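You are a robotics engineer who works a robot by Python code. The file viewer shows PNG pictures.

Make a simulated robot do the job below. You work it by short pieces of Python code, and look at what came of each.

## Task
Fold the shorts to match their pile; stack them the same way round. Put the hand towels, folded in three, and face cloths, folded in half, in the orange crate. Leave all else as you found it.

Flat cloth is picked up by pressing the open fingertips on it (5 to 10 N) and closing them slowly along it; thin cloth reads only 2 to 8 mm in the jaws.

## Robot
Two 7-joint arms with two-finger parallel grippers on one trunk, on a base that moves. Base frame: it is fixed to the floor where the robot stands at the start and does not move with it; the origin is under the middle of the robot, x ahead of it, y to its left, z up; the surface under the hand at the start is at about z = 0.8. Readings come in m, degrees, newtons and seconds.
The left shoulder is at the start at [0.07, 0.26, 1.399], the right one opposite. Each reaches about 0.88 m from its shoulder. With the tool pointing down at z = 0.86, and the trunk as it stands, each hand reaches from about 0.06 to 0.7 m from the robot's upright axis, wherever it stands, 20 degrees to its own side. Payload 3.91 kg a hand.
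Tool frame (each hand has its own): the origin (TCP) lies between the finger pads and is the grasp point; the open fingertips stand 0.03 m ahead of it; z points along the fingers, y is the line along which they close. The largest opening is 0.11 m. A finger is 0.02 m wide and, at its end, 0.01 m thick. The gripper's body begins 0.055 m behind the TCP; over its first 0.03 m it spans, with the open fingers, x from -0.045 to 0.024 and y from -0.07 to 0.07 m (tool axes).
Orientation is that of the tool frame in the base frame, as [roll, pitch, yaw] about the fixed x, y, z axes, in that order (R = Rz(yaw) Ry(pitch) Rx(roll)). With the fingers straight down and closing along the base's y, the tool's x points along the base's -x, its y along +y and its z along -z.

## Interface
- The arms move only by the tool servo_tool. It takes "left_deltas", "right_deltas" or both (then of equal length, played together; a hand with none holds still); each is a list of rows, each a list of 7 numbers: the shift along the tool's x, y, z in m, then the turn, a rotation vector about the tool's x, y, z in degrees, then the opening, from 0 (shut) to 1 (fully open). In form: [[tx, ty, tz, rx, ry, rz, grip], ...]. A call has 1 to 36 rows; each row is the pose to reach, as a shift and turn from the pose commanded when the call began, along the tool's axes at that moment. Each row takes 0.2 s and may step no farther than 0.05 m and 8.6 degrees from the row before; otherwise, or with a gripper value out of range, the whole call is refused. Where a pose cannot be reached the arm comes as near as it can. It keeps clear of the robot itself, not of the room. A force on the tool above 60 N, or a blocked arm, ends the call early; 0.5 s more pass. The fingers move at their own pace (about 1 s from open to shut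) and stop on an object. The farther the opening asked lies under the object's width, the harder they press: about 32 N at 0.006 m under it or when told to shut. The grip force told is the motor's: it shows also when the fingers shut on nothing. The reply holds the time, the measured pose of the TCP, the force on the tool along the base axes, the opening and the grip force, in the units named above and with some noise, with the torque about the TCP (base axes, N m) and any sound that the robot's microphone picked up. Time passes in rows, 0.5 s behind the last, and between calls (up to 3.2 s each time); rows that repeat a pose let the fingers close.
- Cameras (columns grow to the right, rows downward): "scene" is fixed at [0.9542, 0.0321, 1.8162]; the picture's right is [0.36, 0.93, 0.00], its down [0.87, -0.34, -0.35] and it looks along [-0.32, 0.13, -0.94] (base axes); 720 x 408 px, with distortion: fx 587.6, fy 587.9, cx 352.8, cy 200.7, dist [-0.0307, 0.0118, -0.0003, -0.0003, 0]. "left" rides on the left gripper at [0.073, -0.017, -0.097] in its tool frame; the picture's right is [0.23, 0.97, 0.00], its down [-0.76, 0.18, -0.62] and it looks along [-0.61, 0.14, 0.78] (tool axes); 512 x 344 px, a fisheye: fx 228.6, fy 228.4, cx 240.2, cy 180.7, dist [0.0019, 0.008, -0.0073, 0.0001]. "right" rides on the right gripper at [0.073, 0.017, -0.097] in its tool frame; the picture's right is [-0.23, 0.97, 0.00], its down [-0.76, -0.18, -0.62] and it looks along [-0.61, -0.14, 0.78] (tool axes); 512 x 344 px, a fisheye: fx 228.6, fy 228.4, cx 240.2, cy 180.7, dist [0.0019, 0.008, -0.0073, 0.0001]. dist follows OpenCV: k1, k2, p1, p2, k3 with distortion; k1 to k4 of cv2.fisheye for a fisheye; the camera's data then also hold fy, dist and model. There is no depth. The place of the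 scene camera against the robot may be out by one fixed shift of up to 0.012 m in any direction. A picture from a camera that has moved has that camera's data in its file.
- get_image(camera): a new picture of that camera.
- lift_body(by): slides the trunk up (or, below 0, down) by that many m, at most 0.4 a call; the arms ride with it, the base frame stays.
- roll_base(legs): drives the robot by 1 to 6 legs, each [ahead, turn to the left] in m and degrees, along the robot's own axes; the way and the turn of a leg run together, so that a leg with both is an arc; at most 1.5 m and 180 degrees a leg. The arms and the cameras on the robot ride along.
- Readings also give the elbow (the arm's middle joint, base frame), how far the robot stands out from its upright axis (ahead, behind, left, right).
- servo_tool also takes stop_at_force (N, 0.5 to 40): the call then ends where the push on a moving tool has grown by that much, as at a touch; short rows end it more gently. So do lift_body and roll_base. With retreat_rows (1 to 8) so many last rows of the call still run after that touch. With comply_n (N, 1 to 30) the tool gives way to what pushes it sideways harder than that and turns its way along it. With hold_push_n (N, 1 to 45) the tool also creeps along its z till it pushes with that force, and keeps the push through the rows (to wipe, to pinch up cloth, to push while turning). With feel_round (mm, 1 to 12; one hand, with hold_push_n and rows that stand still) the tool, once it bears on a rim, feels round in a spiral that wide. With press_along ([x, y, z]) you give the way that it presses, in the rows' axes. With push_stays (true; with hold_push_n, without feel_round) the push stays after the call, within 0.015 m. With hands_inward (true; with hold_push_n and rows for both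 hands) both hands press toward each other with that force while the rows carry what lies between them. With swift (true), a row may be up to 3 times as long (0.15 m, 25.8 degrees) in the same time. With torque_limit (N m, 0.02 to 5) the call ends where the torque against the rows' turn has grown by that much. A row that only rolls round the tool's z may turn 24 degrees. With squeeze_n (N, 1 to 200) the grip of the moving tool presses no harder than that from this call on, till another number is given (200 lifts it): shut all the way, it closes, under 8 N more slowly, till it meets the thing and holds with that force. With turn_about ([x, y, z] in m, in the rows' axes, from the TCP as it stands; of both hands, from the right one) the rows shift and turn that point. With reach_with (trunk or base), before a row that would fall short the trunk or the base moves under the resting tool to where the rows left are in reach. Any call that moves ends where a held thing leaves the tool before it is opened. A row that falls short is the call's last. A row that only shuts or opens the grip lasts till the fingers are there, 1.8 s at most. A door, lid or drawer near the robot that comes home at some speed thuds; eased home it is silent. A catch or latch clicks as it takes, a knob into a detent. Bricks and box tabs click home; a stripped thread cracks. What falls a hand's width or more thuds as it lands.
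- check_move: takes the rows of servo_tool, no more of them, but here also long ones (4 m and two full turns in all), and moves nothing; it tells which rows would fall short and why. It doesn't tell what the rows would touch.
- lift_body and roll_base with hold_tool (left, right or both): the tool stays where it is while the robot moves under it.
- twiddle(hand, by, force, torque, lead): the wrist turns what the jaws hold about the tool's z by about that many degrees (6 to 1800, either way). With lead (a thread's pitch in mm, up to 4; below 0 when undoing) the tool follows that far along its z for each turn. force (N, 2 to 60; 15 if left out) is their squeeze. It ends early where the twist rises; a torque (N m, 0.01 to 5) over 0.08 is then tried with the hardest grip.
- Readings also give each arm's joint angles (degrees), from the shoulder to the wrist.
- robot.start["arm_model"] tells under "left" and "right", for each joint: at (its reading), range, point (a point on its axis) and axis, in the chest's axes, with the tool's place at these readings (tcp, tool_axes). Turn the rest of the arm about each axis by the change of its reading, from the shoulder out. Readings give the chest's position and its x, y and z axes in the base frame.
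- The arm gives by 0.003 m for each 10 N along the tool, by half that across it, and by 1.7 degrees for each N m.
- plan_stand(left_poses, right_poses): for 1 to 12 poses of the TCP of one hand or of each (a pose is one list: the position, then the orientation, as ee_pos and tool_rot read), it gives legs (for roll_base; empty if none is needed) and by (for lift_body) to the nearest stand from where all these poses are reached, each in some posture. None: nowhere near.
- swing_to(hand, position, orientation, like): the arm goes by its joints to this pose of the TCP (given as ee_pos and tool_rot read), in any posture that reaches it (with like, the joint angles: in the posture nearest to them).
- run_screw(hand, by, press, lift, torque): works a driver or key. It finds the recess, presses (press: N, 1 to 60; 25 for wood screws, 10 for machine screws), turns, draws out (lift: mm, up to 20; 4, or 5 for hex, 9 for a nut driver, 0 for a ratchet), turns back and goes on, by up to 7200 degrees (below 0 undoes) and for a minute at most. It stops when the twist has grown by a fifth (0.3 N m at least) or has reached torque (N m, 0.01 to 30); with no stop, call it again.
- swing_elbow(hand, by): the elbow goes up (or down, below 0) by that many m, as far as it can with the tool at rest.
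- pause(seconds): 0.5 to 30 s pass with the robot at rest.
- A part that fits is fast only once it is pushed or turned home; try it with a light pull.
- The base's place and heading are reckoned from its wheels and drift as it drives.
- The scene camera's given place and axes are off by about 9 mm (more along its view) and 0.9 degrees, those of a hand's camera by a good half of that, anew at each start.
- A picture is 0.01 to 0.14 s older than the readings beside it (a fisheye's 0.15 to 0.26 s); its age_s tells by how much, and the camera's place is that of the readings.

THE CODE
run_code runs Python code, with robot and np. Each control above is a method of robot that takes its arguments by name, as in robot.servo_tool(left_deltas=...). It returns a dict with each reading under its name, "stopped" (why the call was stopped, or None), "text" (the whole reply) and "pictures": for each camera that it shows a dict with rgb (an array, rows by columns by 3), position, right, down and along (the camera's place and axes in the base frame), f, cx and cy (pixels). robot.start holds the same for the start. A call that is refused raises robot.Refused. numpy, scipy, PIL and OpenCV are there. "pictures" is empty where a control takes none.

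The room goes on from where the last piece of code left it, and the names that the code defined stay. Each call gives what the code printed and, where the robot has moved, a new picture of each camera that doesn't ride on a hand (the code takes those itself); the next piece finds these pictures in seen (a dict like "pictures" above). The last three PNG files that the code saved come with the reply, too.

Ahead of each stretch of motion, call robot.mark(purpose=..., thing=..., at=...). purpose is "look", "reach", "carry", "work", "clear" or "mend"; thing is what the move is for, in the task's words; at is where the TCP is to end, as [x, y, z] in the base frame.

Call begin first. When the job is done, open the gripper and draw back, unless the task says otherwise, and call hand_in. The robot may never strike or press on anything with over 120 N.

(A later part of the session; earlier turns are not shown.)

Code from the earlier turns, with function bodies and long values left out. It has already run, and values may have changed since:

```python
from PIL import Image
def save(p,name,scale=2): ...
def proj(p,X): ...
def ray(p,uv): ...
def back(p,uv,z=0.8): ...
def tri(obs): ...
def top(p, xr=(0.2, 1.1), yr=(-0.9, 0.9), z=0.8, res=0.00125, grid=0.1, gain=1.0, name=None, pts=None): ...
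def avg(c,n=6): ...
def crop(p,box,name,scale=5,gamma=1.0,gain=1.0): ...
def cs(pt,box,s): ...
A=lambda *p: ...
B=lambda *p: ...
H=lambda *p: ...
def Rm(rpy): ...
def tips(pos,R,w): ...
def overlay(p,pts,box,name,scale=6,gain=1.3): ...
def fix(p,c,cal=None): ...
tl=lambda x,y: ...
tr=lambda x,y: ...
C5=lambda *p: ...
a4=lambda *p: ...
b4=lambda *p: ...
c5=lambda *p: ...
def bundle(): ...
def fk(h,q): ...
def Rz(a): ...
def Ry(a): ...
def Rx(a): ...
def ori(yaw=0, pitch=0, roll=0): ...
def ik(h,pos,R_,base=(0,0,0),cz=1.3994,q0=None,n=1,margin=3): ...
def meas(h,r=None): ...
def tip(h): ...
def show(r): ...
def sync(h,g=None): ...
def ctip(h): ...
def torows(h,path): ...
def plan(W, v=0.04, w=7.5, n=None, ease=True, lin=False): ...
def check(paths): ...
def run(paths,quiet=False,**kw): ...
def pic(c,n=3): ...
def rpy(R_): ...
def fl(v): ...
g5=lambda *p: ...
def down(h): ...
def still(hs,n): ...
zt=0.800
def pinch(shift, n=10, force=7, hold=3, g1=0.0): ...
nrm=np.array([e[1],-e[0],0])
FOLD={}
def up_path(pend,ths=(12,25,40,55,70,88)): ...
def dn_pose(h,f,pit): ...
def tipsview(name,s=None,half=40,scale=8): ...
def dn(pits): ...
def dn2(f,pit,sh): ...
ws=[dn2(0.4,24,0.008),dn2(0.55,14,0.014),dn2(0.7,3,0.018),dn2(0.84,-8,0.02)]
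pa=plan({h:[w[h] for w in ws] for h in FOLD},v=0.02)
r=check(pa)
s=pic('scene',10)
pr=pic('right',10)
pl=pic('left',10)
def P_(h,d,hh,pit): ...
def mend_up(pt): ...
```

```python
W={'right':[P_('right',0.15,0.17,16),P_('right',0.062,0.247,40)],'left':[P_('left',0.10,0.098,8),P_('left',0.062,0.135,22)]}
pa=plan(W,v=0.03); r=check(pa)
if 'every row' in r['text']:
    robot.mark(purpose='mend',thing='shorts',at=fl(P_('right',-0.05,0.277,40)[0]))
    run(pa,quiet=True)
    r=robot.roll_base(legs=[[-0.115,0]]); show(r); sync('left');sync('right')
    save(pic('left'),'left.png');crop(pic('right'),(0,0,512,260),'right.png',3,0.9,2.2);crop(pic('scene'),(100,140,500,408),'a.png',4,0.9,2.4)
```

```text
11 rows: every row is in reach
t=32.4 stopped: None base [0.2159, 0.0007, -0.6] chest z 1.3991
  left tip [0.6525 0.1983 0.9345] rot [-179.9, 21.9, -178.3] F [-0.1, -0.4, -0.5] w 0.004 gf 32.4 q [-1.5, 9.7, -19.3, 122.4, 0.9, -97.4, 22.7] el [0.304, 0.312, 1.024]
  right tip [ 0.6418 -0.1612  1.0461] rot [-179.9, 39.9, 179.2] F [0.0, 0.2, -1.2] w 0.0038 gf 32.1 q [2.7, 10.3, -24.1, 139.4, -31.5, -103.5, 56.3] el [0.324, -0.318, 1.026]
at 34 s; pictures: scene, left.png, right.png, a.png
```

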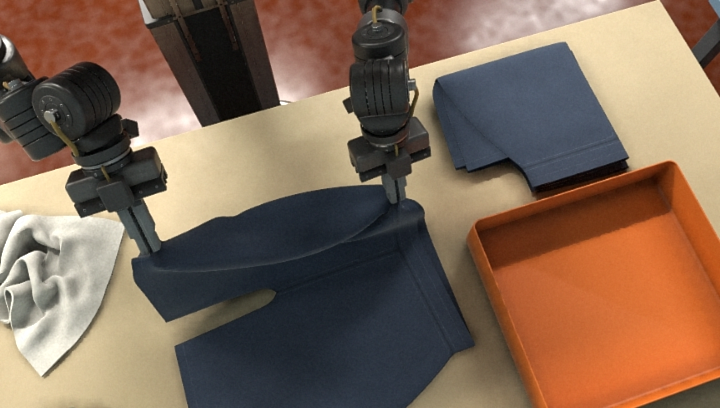

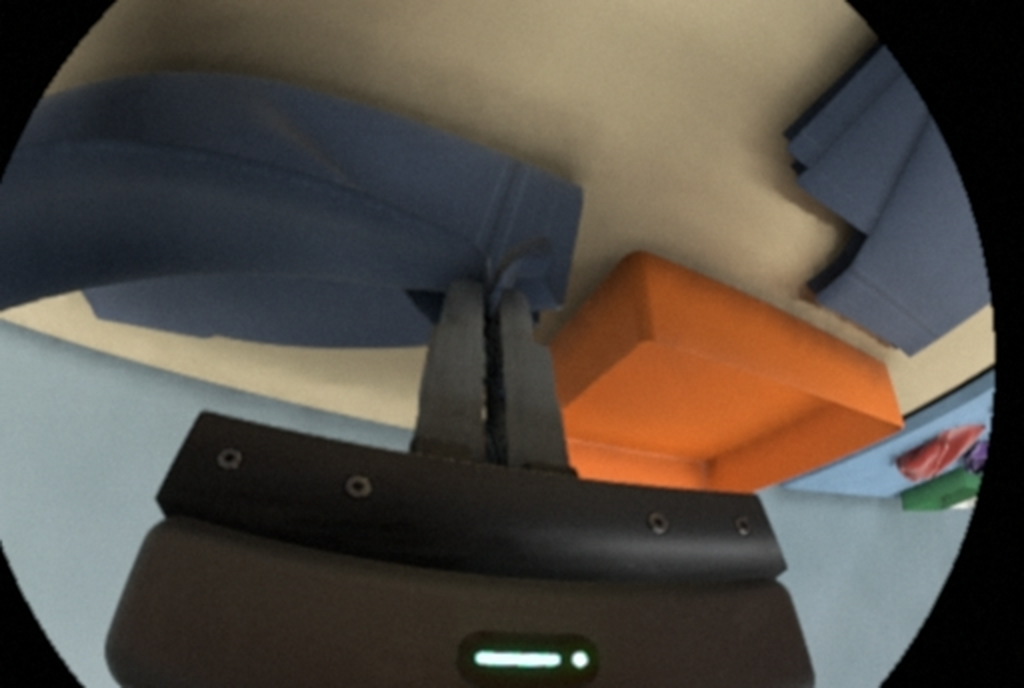

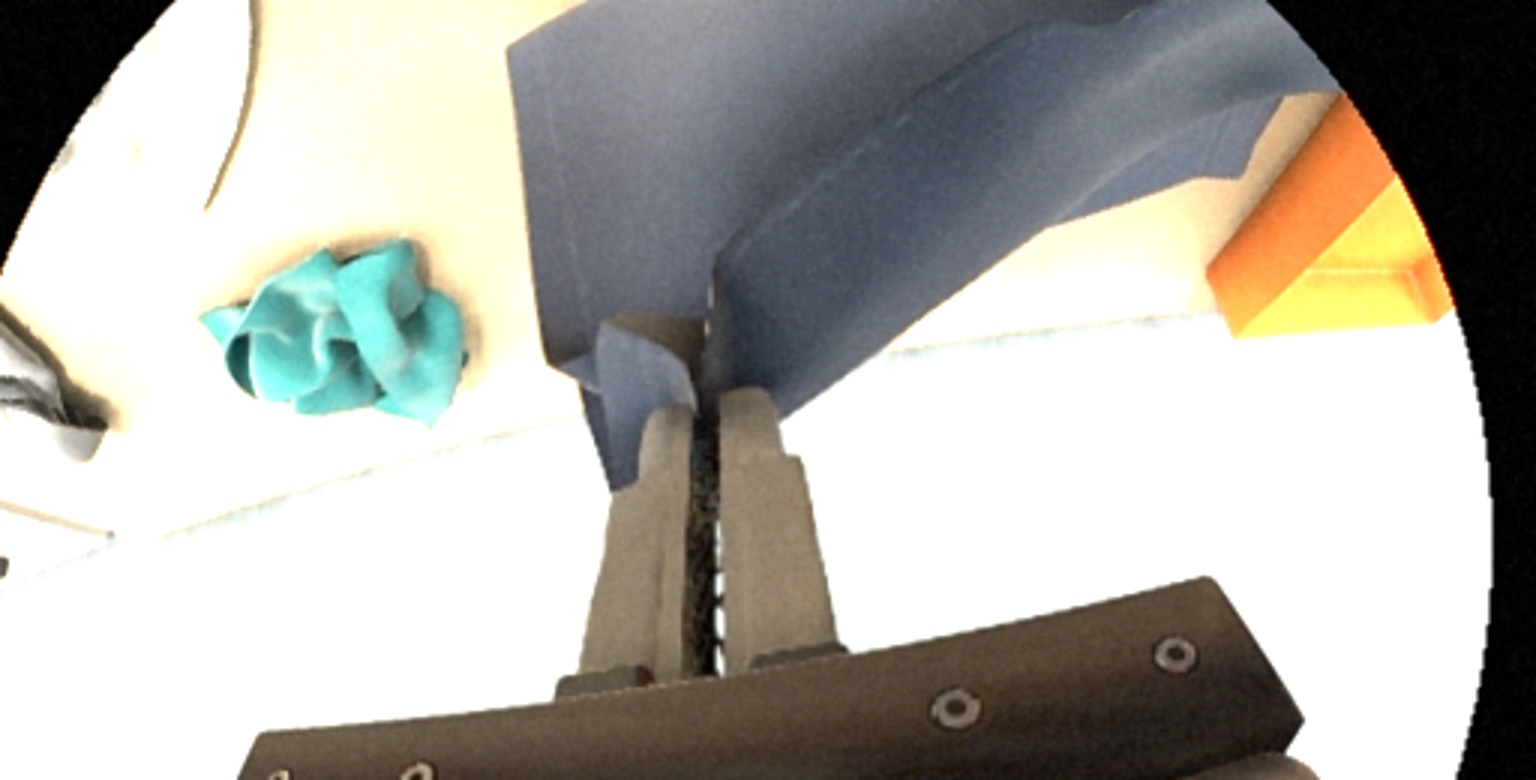

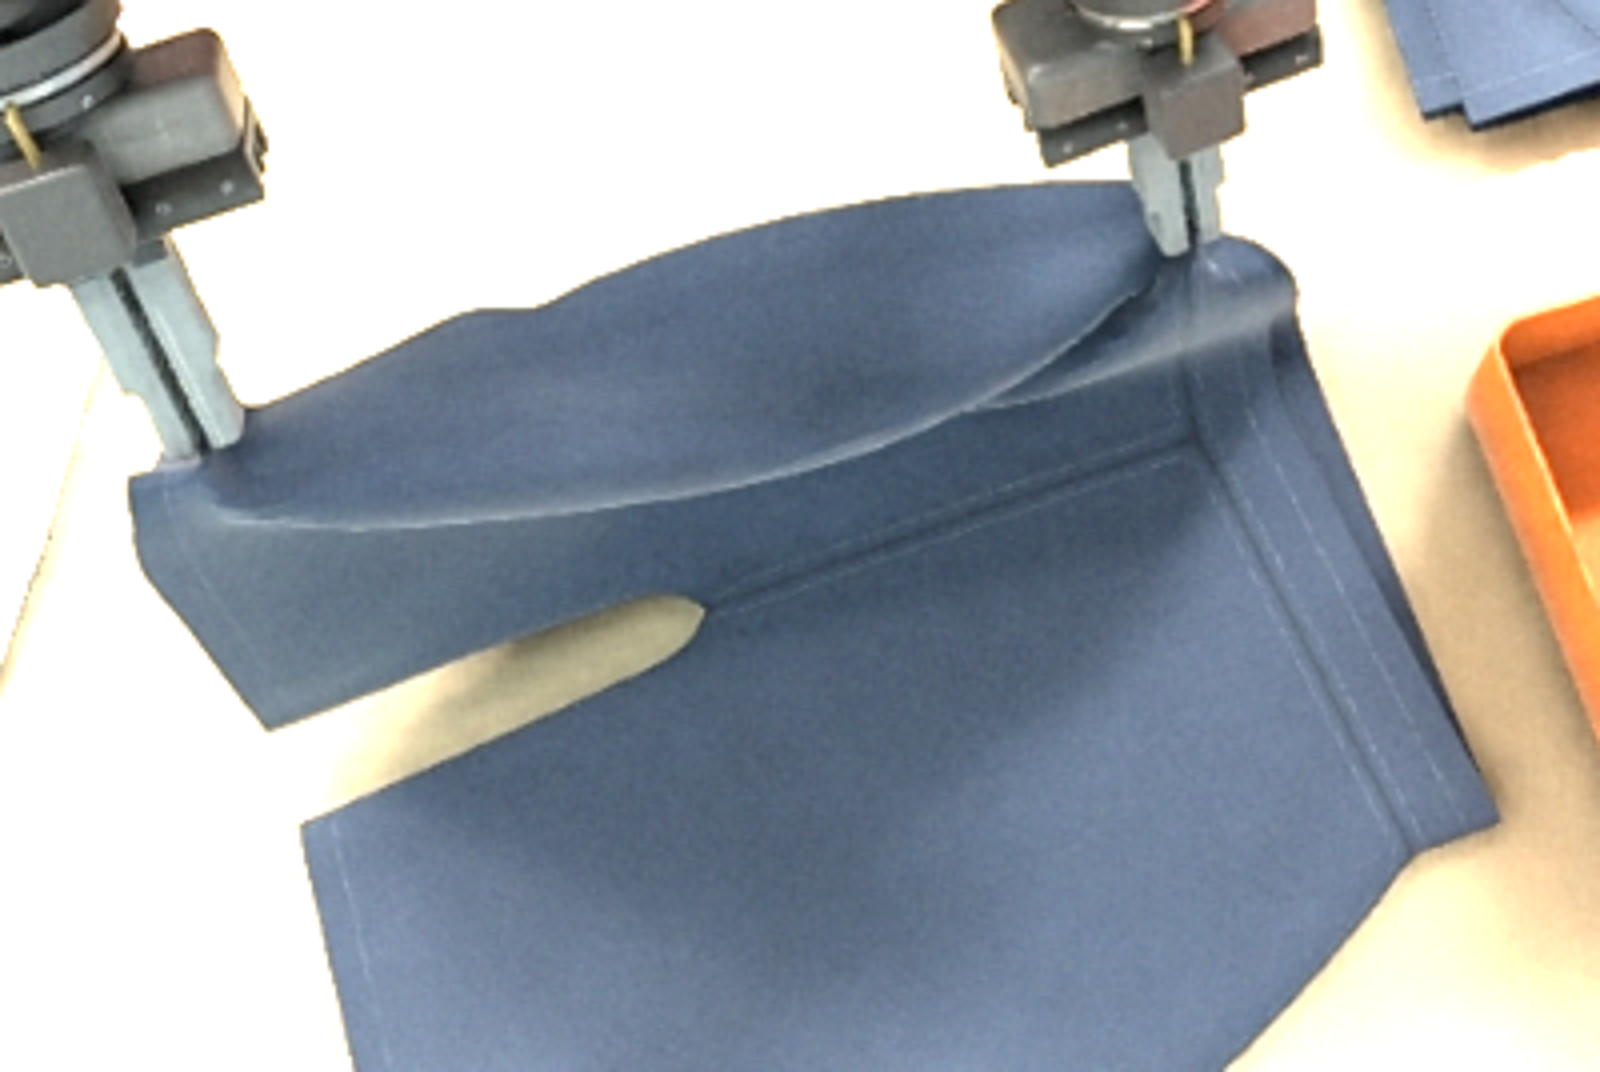

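```python
s=pic('scene'); pr=pic('right')
print(tri([(s,cs((270,730),(100,140),4)),(pr,cs((508,47),(0,0),3))]))
W={'right':[P_('right',-0.06,0.18,28),P_('right',-0.02,0.13,18),P_('right',0.07,0.10,10)],'left':[P_('left',-0.045,0.11,15),P_('left',-0.02,0.085,10),P_('left',0.025,0.075,6)]}
pa=plan(W,v=0.025); r=check(pa)
```

```text
(array([ 0.68369177, -0.22883761,  0.8145852 ]), [array([-1.8,  0.4]), array([ 2., -1.])])
12 rows: every row is in reach
at 35 s; pictures: scene
```

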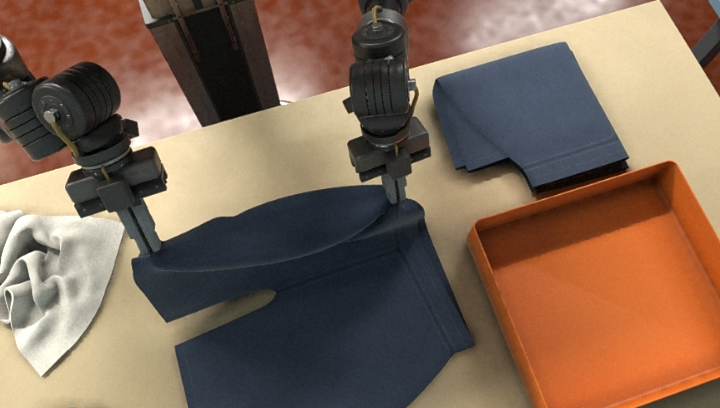

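```python
W={'right':[P_('right',-0.083,0.222,38),P_('right',-0.08,0.165,28),P_('right',-0.03,0.12,18),P_('right',0.04,0.10,12)],
   'left':[P_('left',-0.06,0.125,20),P_('left',-0.058,0.10,15),P_('left',-0.035,0.08,10),P_('left',-0.02,0.072,6)]}
pa=plan(W,v=0.025); r=check(pa)
if 'every row' in r['text']:
    run(pa,quiet=True)
    r=robot.roll_base(legs=[[0.115,0]]); show(r); sync('left');sync('right')
    save(pic('left'),'left.png');crop(pic('right'),(0,0,512,260),'right.png',3,0.9,2.2);top(pic('scene'),z=0.805,name='t_scene.png',gain=2.2,xr=(0.5,1.1),yr=(-0.35,0.4),res=0.0006,grid=0.05);
```

```text
12 rows: every row is in reach
t=39.1 stopped: None base [0.3239, -0.0028, -0.8] chest z 1.3992
  left tip [0.7933 0.1992 0.8739] rot [180.0, 6.4, 178.6] F [0.0, -0.4, -0.3] w 0.004 gf 32.4 q [6.5, 0.5, -9.9, 101.3, 2.7, -101.6, 6.7] el [0.472, 0.254, 1.027]
  right tip [ 0.8429 -0.1622  0.9027] rot [-180.0, 12.4, 178.6] F [-0.8, 0.3, -0.6] w 0.0038 gf 31.2 q [13.6, -3.4, -9.8, 96.3, -21.6, -98.8, 31.9] el [0.511, -0.237, 1.04]
at 40 s; pictures: scene, left.png, right.png, t_scene.png
```

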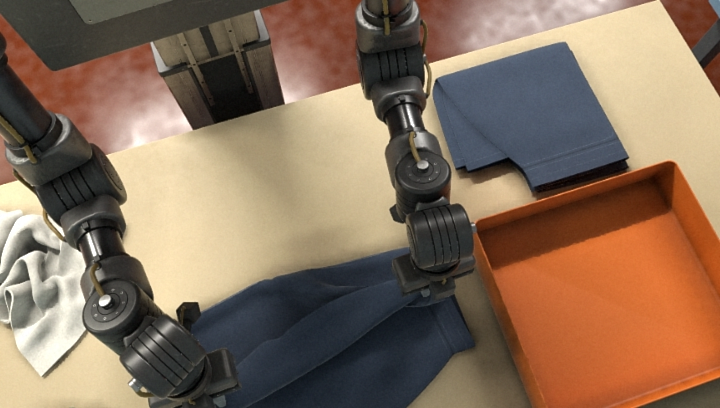

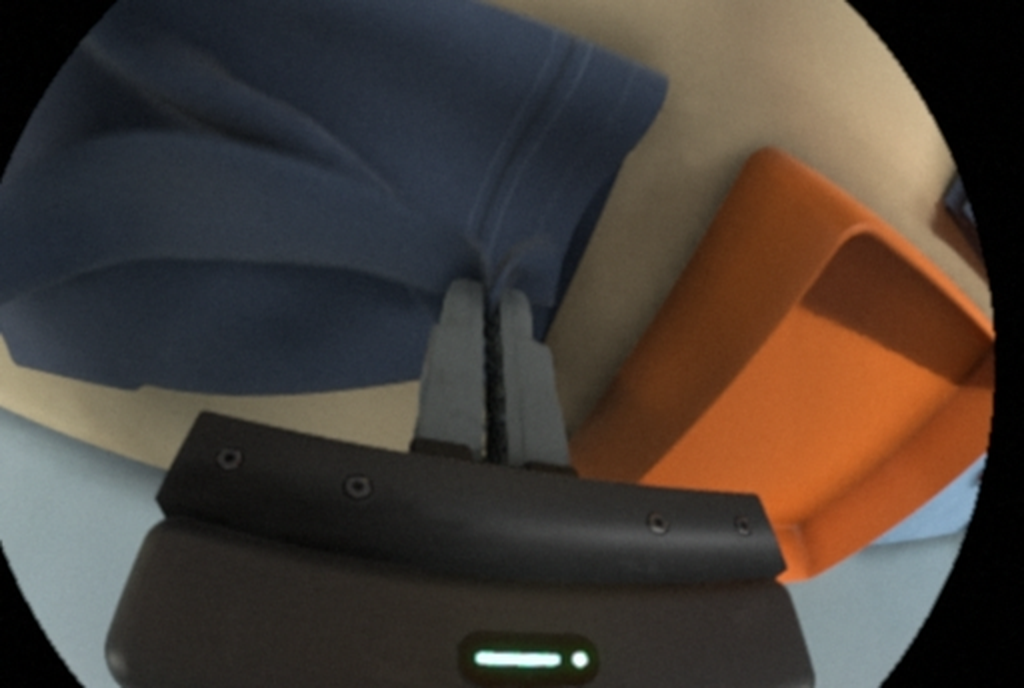

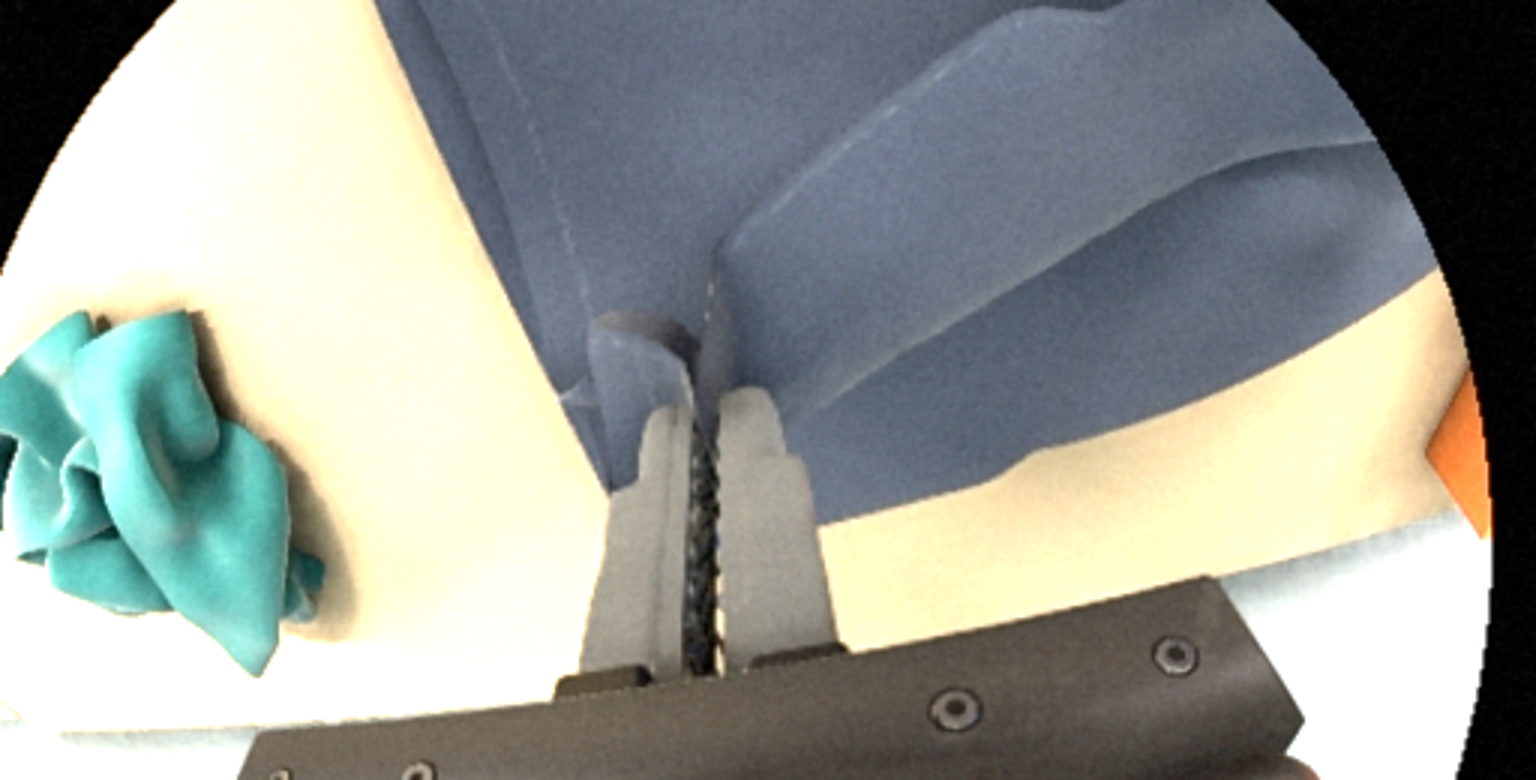

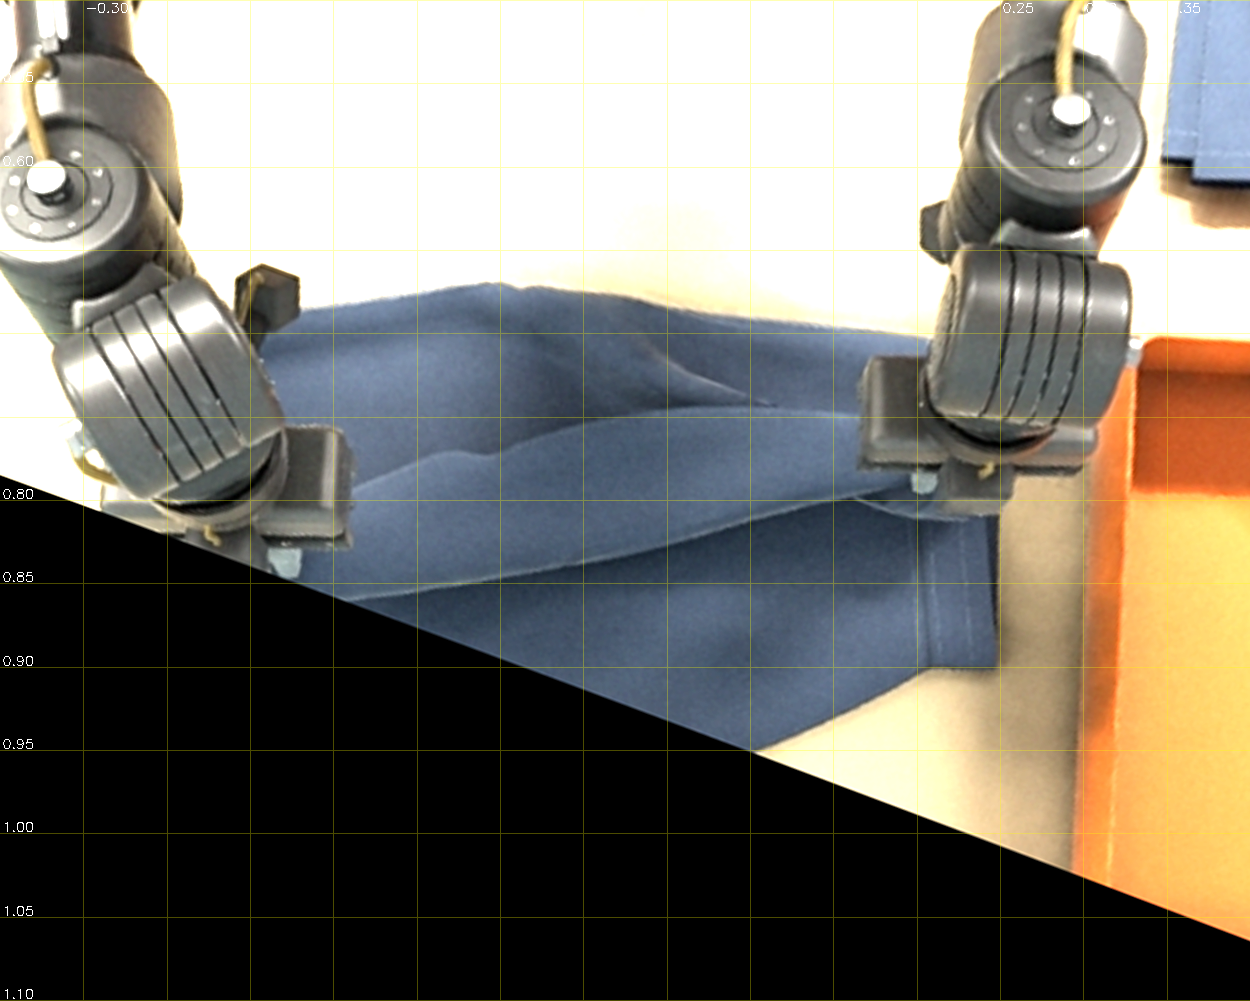

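```python
W={'right':[P_('right',0.205,0.072,1),P_('right',0.248,0.05,-8)],'left':[P_('left',0.118,0.055,-2),P_('left',0.138,0.04,-10)]}
pa=plan(W,v=0.02); r=check(pa)
if 'every row' in r['text']:
    robot.mark(purpose='work',thing='shorts',at=fl(P_('right',0.25,0.08,0)[0]))
    run(pa)
    crop(pic('left'),(0,0,512,260),'left.png',3,0.9,2.2);crop(pic('right'),(0,0,512,260),'right.png',3,0.9,2.2);top(pic('scene',6),z=0.805,name='t_scene.png',gain=2.2,xr=(0.6,1.05),yr=(-0.35,0.35),res=0.0005,grid=0.05);
```

```text
8 rows: every row is in reach
t=41.6 stopped: None base [0.3242, -0.0028, -0.8] chest z 1.3991
  left tip [0.8427 0.1968 0.8385] rot [179.9, -10.2, -174.5] F [-0.3, -0.3, -0.2] w 0.004 gf 32.3 q [22.4, -3.2, -5.2, 71.9, 4.6, -104.5, 7.8] el [0.572, 0.231, 1.062]
  right tip [ 0.9431 -0.1651  0.848 ] rot [179.9, -8.0, -178.8] F [-0.8, 0.2, -0.5] w 0.0038 gf 31.7 q [46.2, -6.0, -6.0, 31.3, -15.3, -85.6, 21.6] el [0.686, -0.224, 1.161]
  > left joints allow a turn about the tool's z of: [0.0, -220.0]
  > right joints allow a turn about the tool's z of: [200.0, -210.0]
at 42 s; pictures: scene, left.png, right.png, t_scene.png
```

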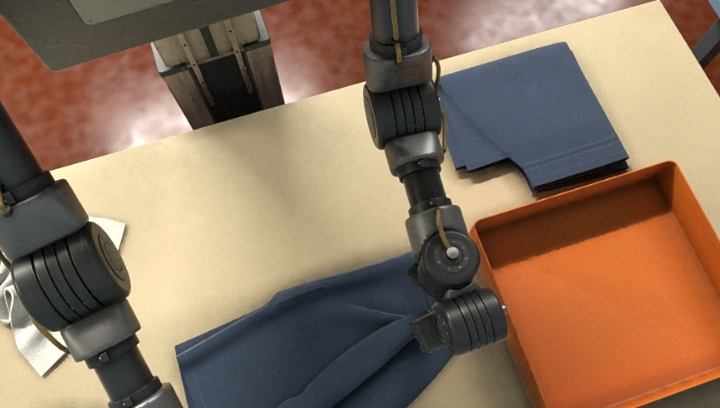

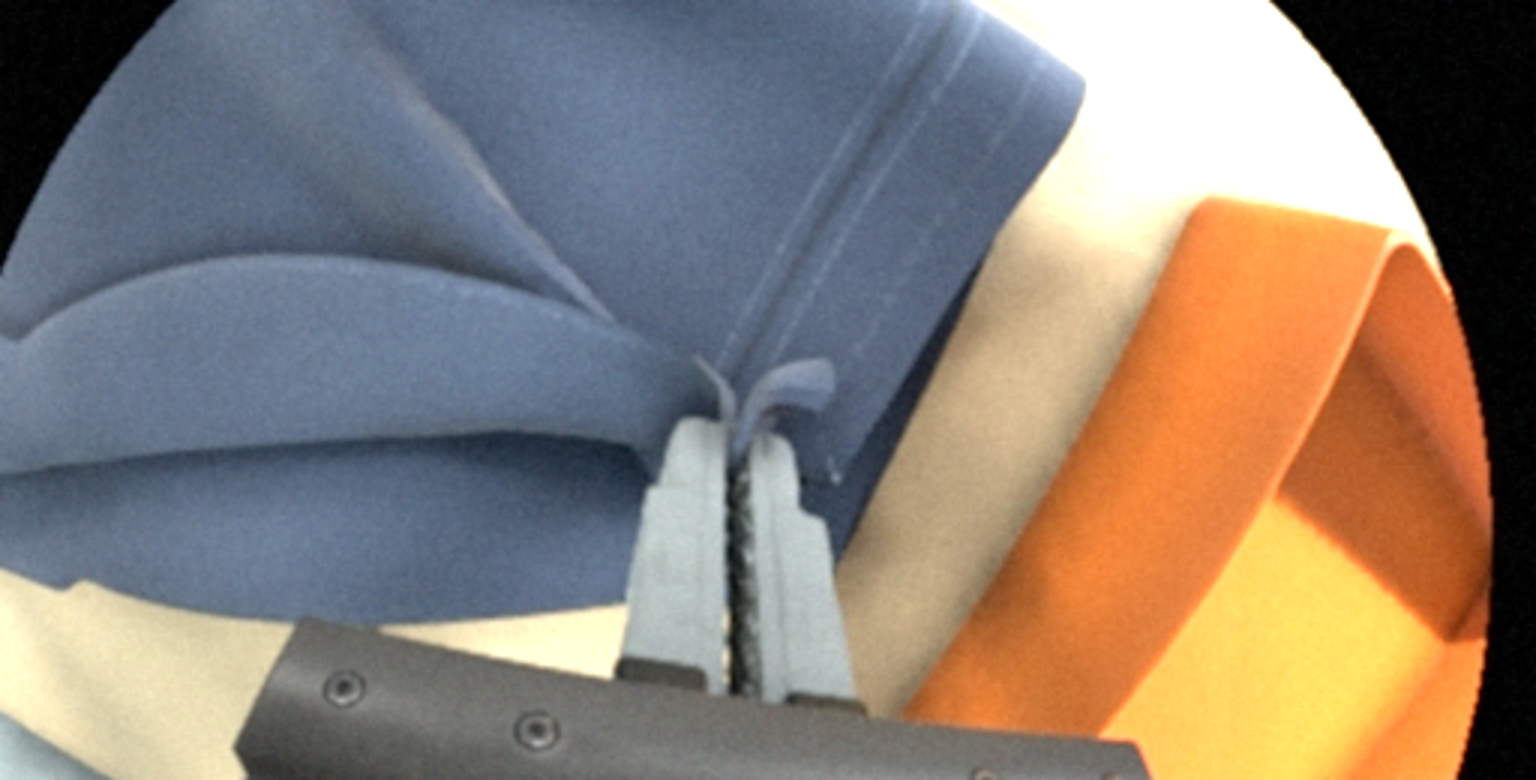

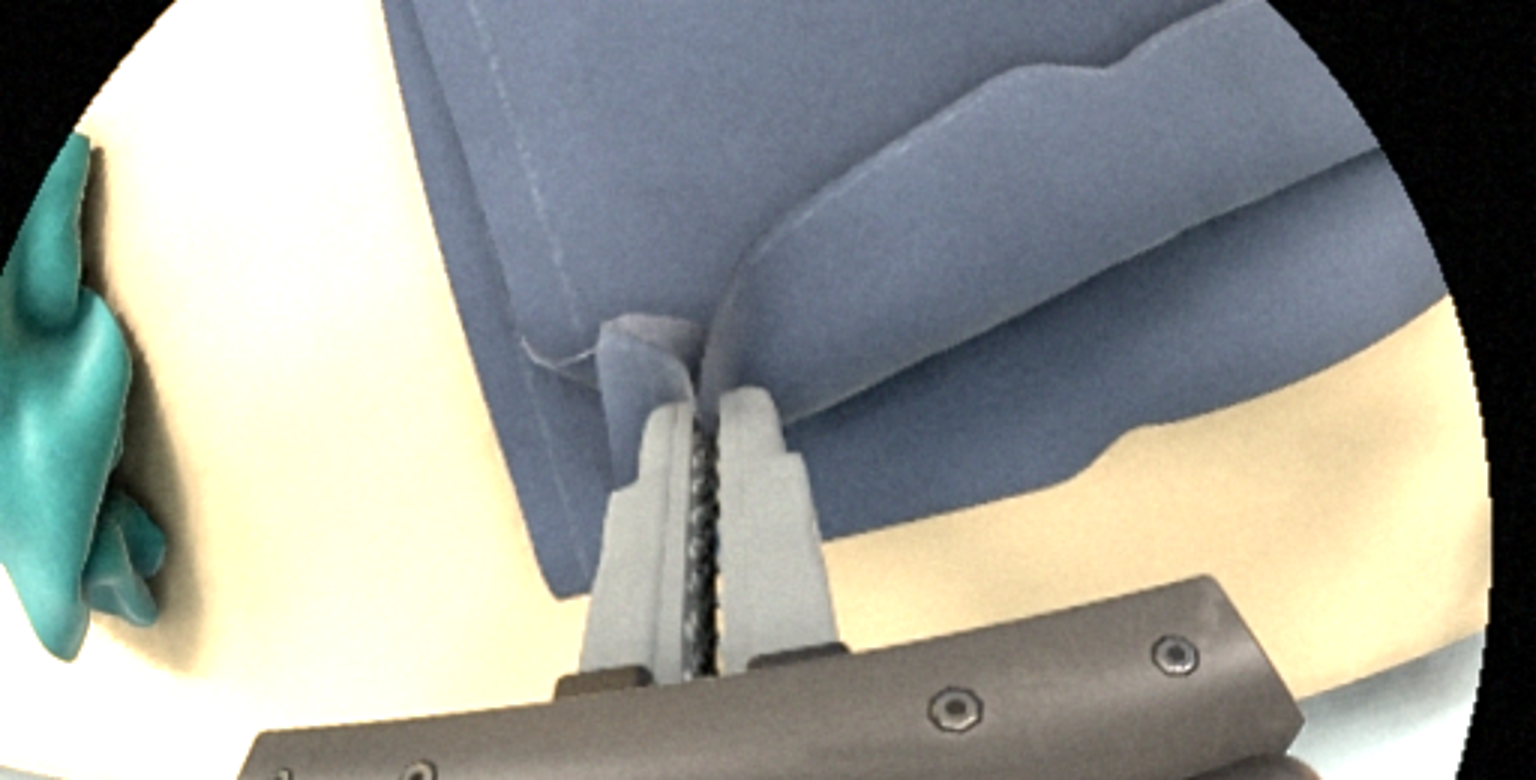

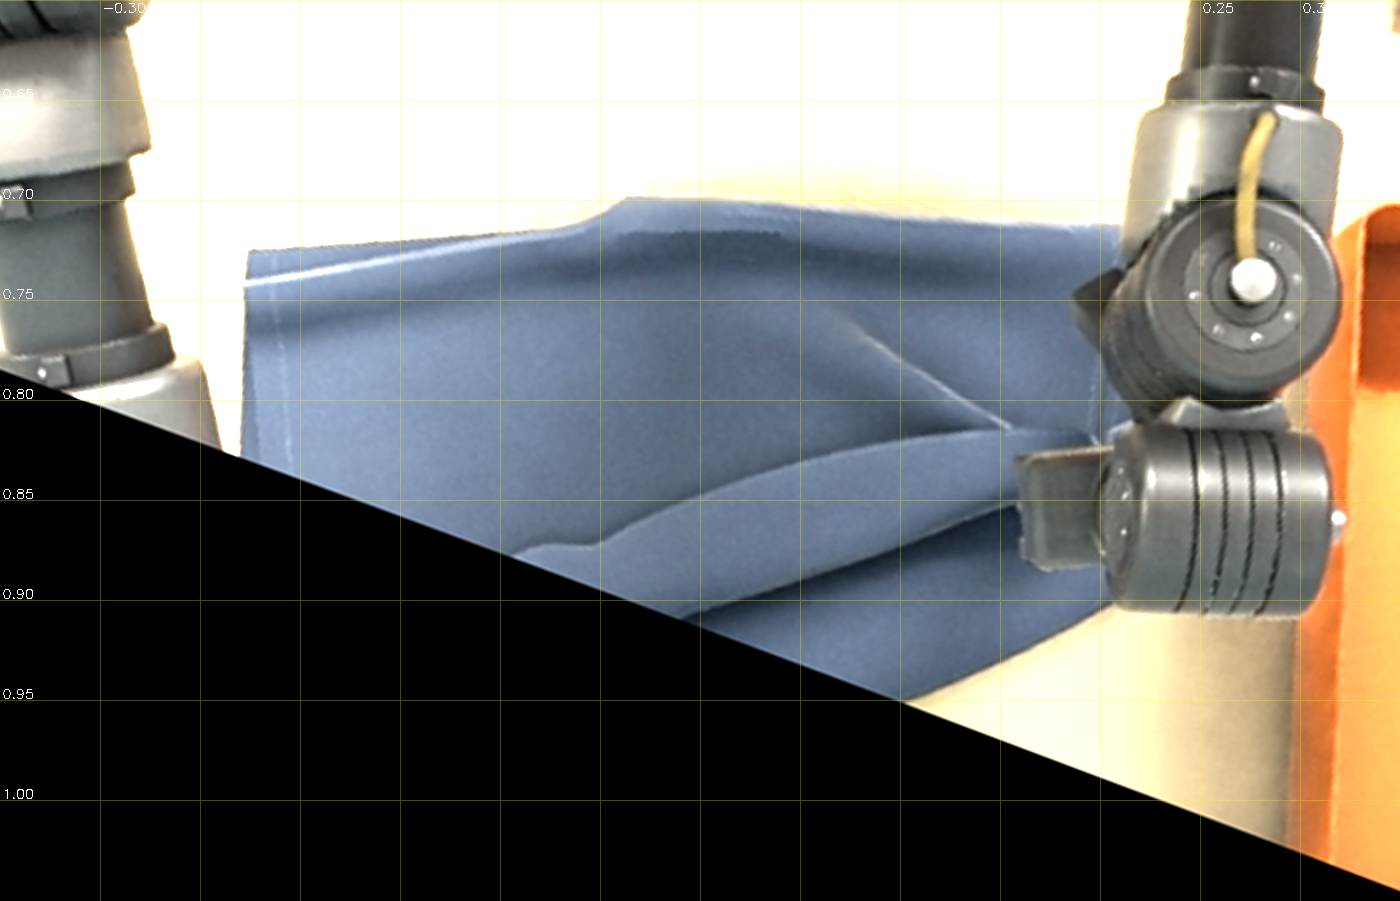

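```python
W={'right':[P_('right',0.27,0.055,-3)],'left':[P_('left',0.143,0.045,-10)]}
pa=plan(W,v=0.01,ease=False); 
for h,sy in(('right',-1),('left',1)):
    t_,R_,g=pa[h][-1]
    pa[h]+=[(t_+np.array([0,sy*0.004*k,0]),R_,0.12*k) for k in range(1,5)]
r=check(pa)
if 'every row' in r['text']:
    run(pa)
    crop(pic('left'),(0,0,512,260),'left.png',3,0.9,2.2);crop(pic('right'),(0,0,512,260),'right.png',3,0.9,2.2);top(pic('scene',6),z=0.805,name='t_scene.png',gain=2.2,xr=(0.6,1.05),yr=(-0.35,0.35),res=0.0005,grid=0.05);
```

```text
7 rows: every row is in reach
t=43.7 stopped: None base [0.3242, -0.0028, -0.8] chest z 1.3991
  left tip [0.8477 0.2128 0.8432] rot [-180.0, -10.2, -174.1] F [-0.3, 0.0, 0.2] w 0.0531 gf 0.1 q [23.1, -2.3, -3.5, 71.8, 4.3, -105.1, 6.6] el [0.576, 0.237, 1.064]
  right tip [ 0.965  -0.1819  0.8526] rot [-179.9, -3.3, -178.7] F [-0.2, 0.2, 0.0] w 0.0525 gf 0.1 q [46.1, -4.4, -6.6, 33.2, -15.5, -82.4, 20.8] el [0.686, -0.235, 1.16]
  > left joints allow a turn about the tool's z of: [0.0, -230.0]
  > right joints allow a turn about the tool's z of: [200.0, -220.0]
at 44 s; pictures: scene, left.png, right.png, t_scene.png
```

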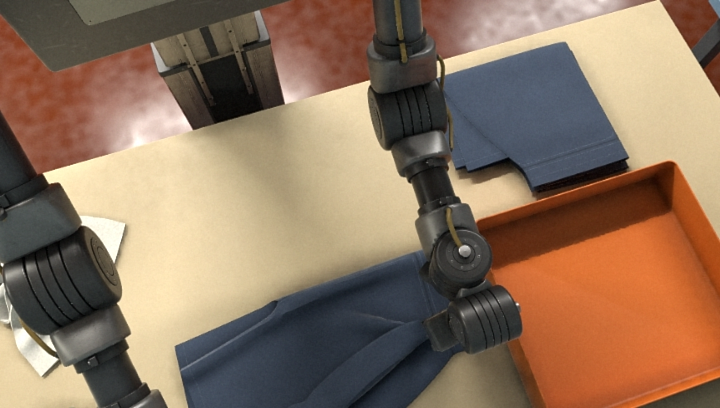

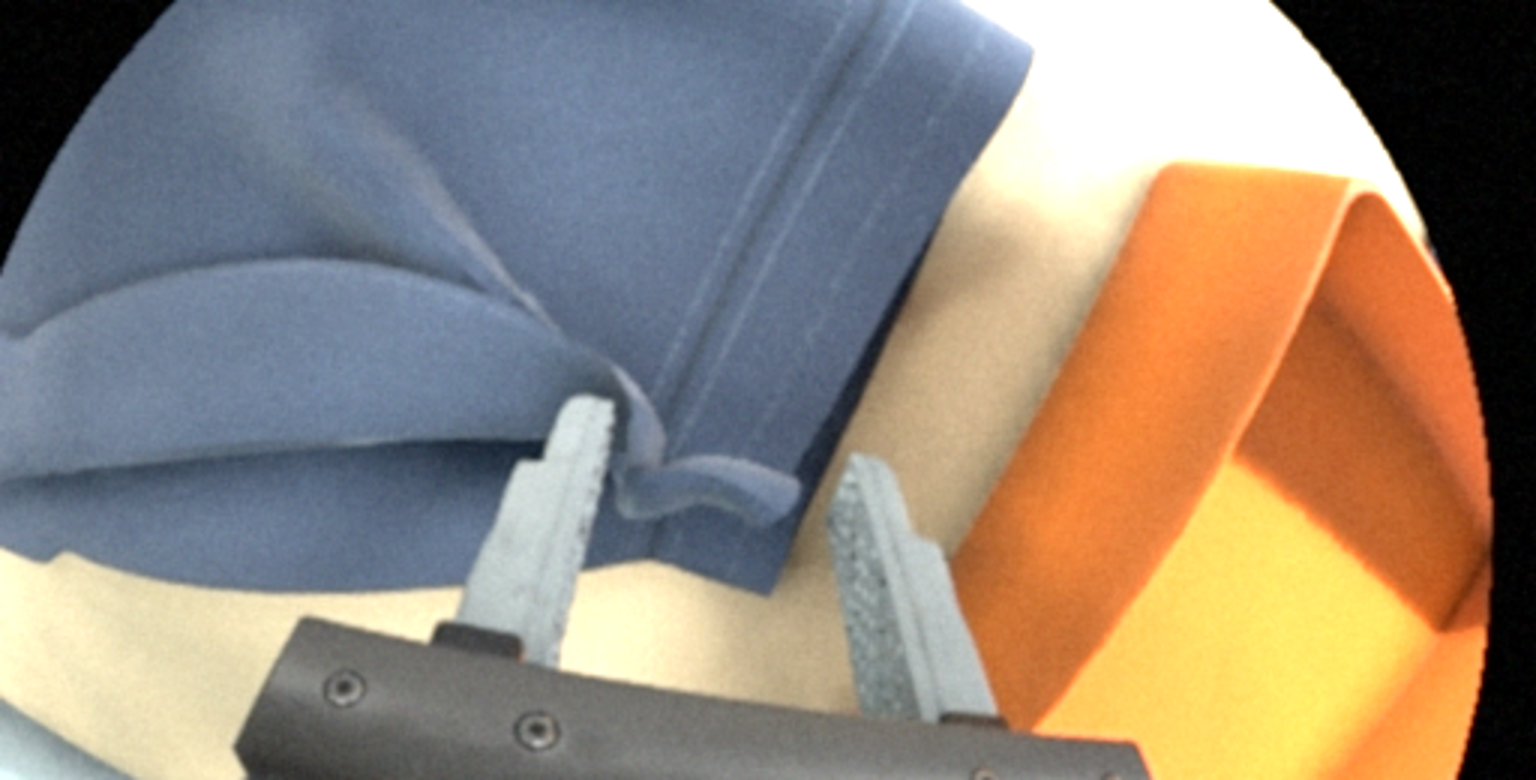

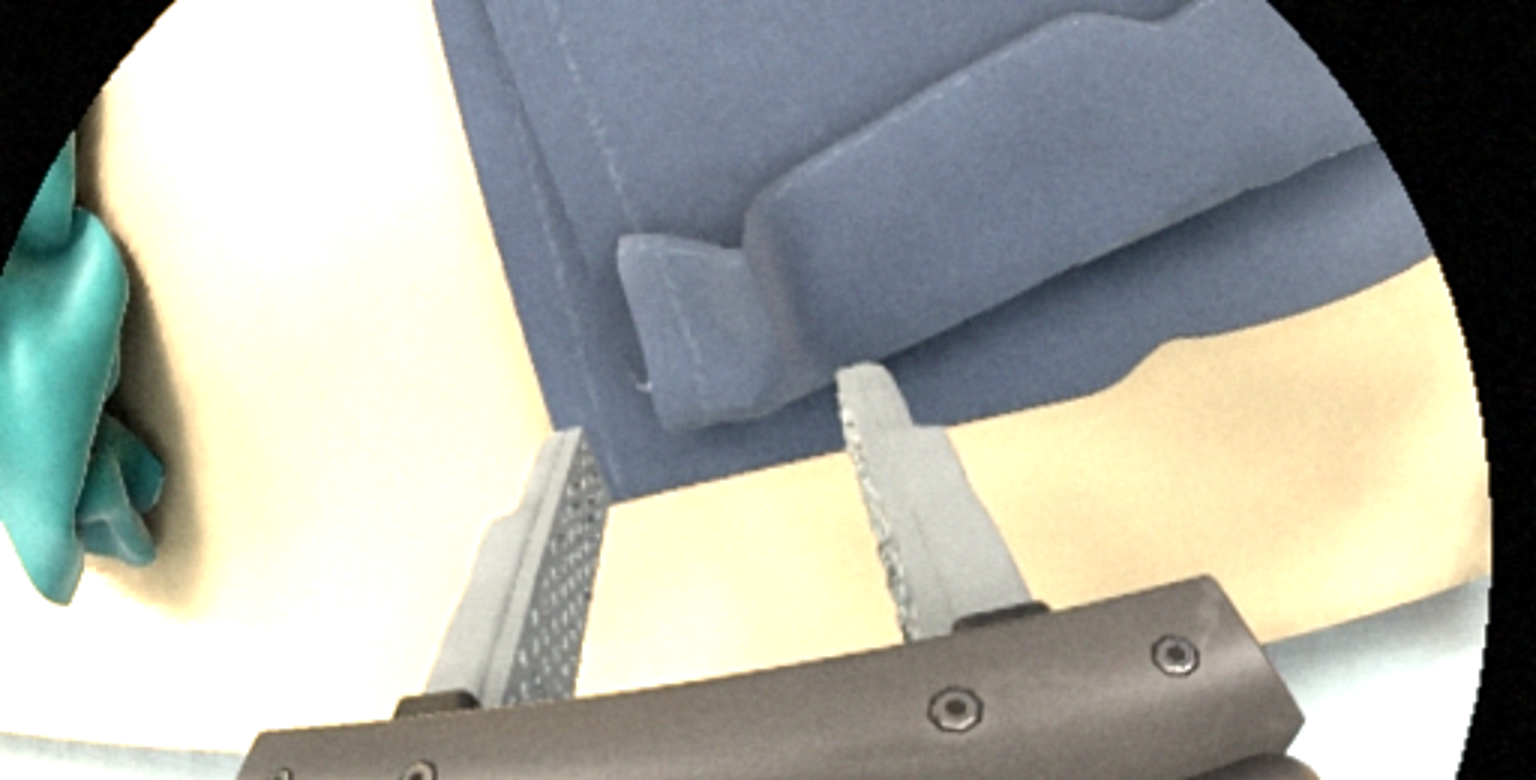

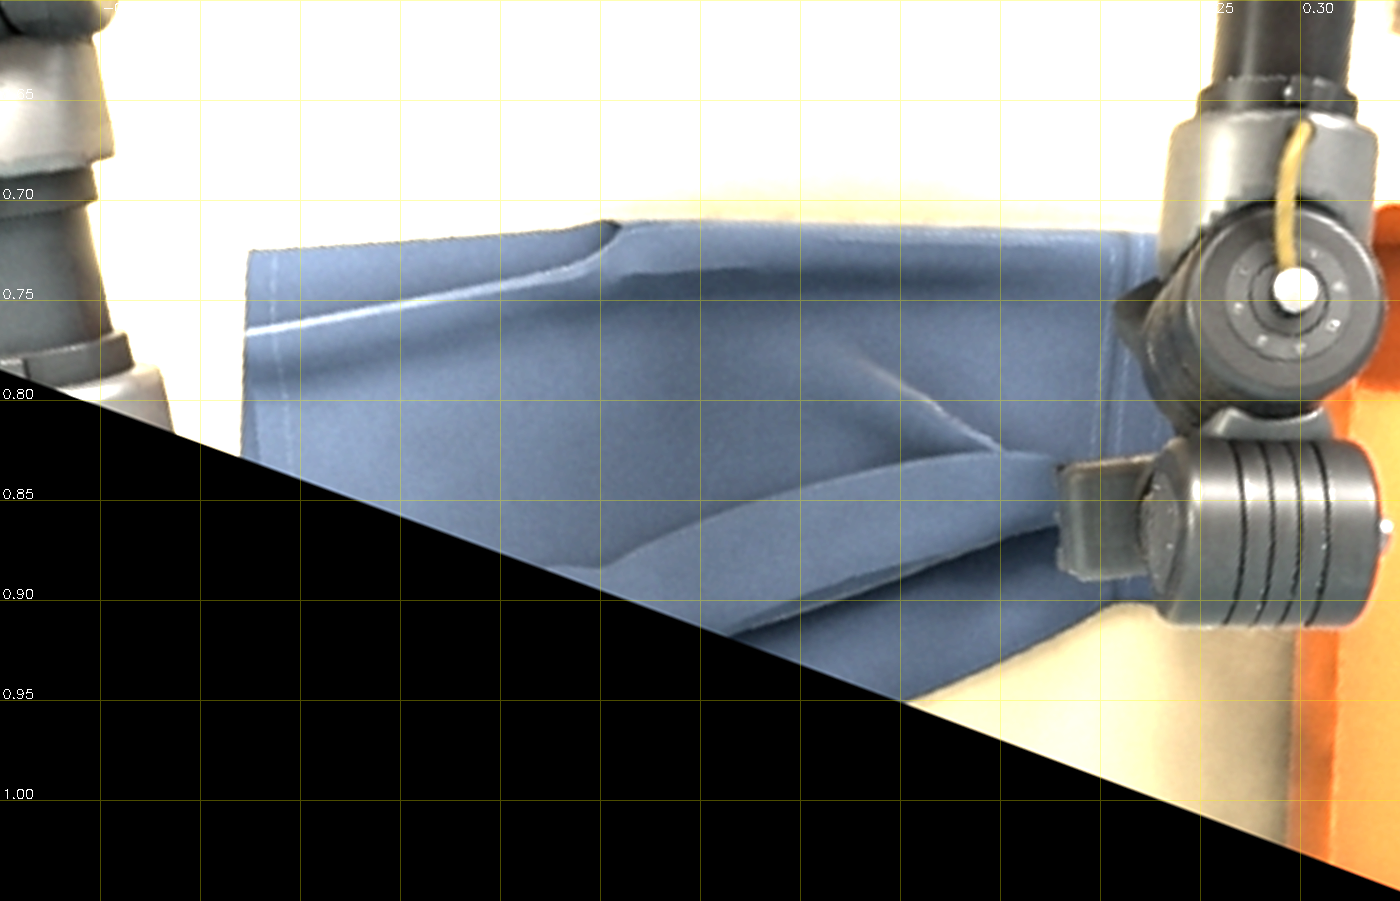

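```python
s=pic('scene',10); pr=pic('right',10); pl=pic('left',10)
c3=lambda *p:cs(p,(0,0),3)
print('notch', tri([(pl,c3(32,333)),(pr,c3(1160,22))]))
print('low notch', tri([(pl,c3(66,552)),(pr,c3(1170,340))]))
for z in (0.806,):
    a=top(pr,z=z,gain=2.8,xr=(0.8,1.08),yr=(-0.3,0.3),res=0.0004,grid=0.05)
    b=top(pl,z=z,gain=2.8,xr=(0.75,1.03),yr=(-0.3,0.3),res=0.0004,grid=0.05)
    c=top(s,z=z,gain=2.4,xr=(0.75,1.03),yr=(-0.3,0.3),res=0.0004,grid=0.05)
Image.fromarray(a).save('a.png');Image.fromarray(b).save('b.png');Image.fromarray(c).save('c.png')
```

```text
notch (array([ 0.88268569, -0.04516131,  0.80327144]), [array([0.1, 0.9]), array([-0.5, -1.1])])
low notch (array([ 0.98108251, -0.04160908,  0.79844294]), [array([-0. ,  0.1]), array([-0. , -0.1])])
at 44 s; pictures: a.png, b.png, c.png
```

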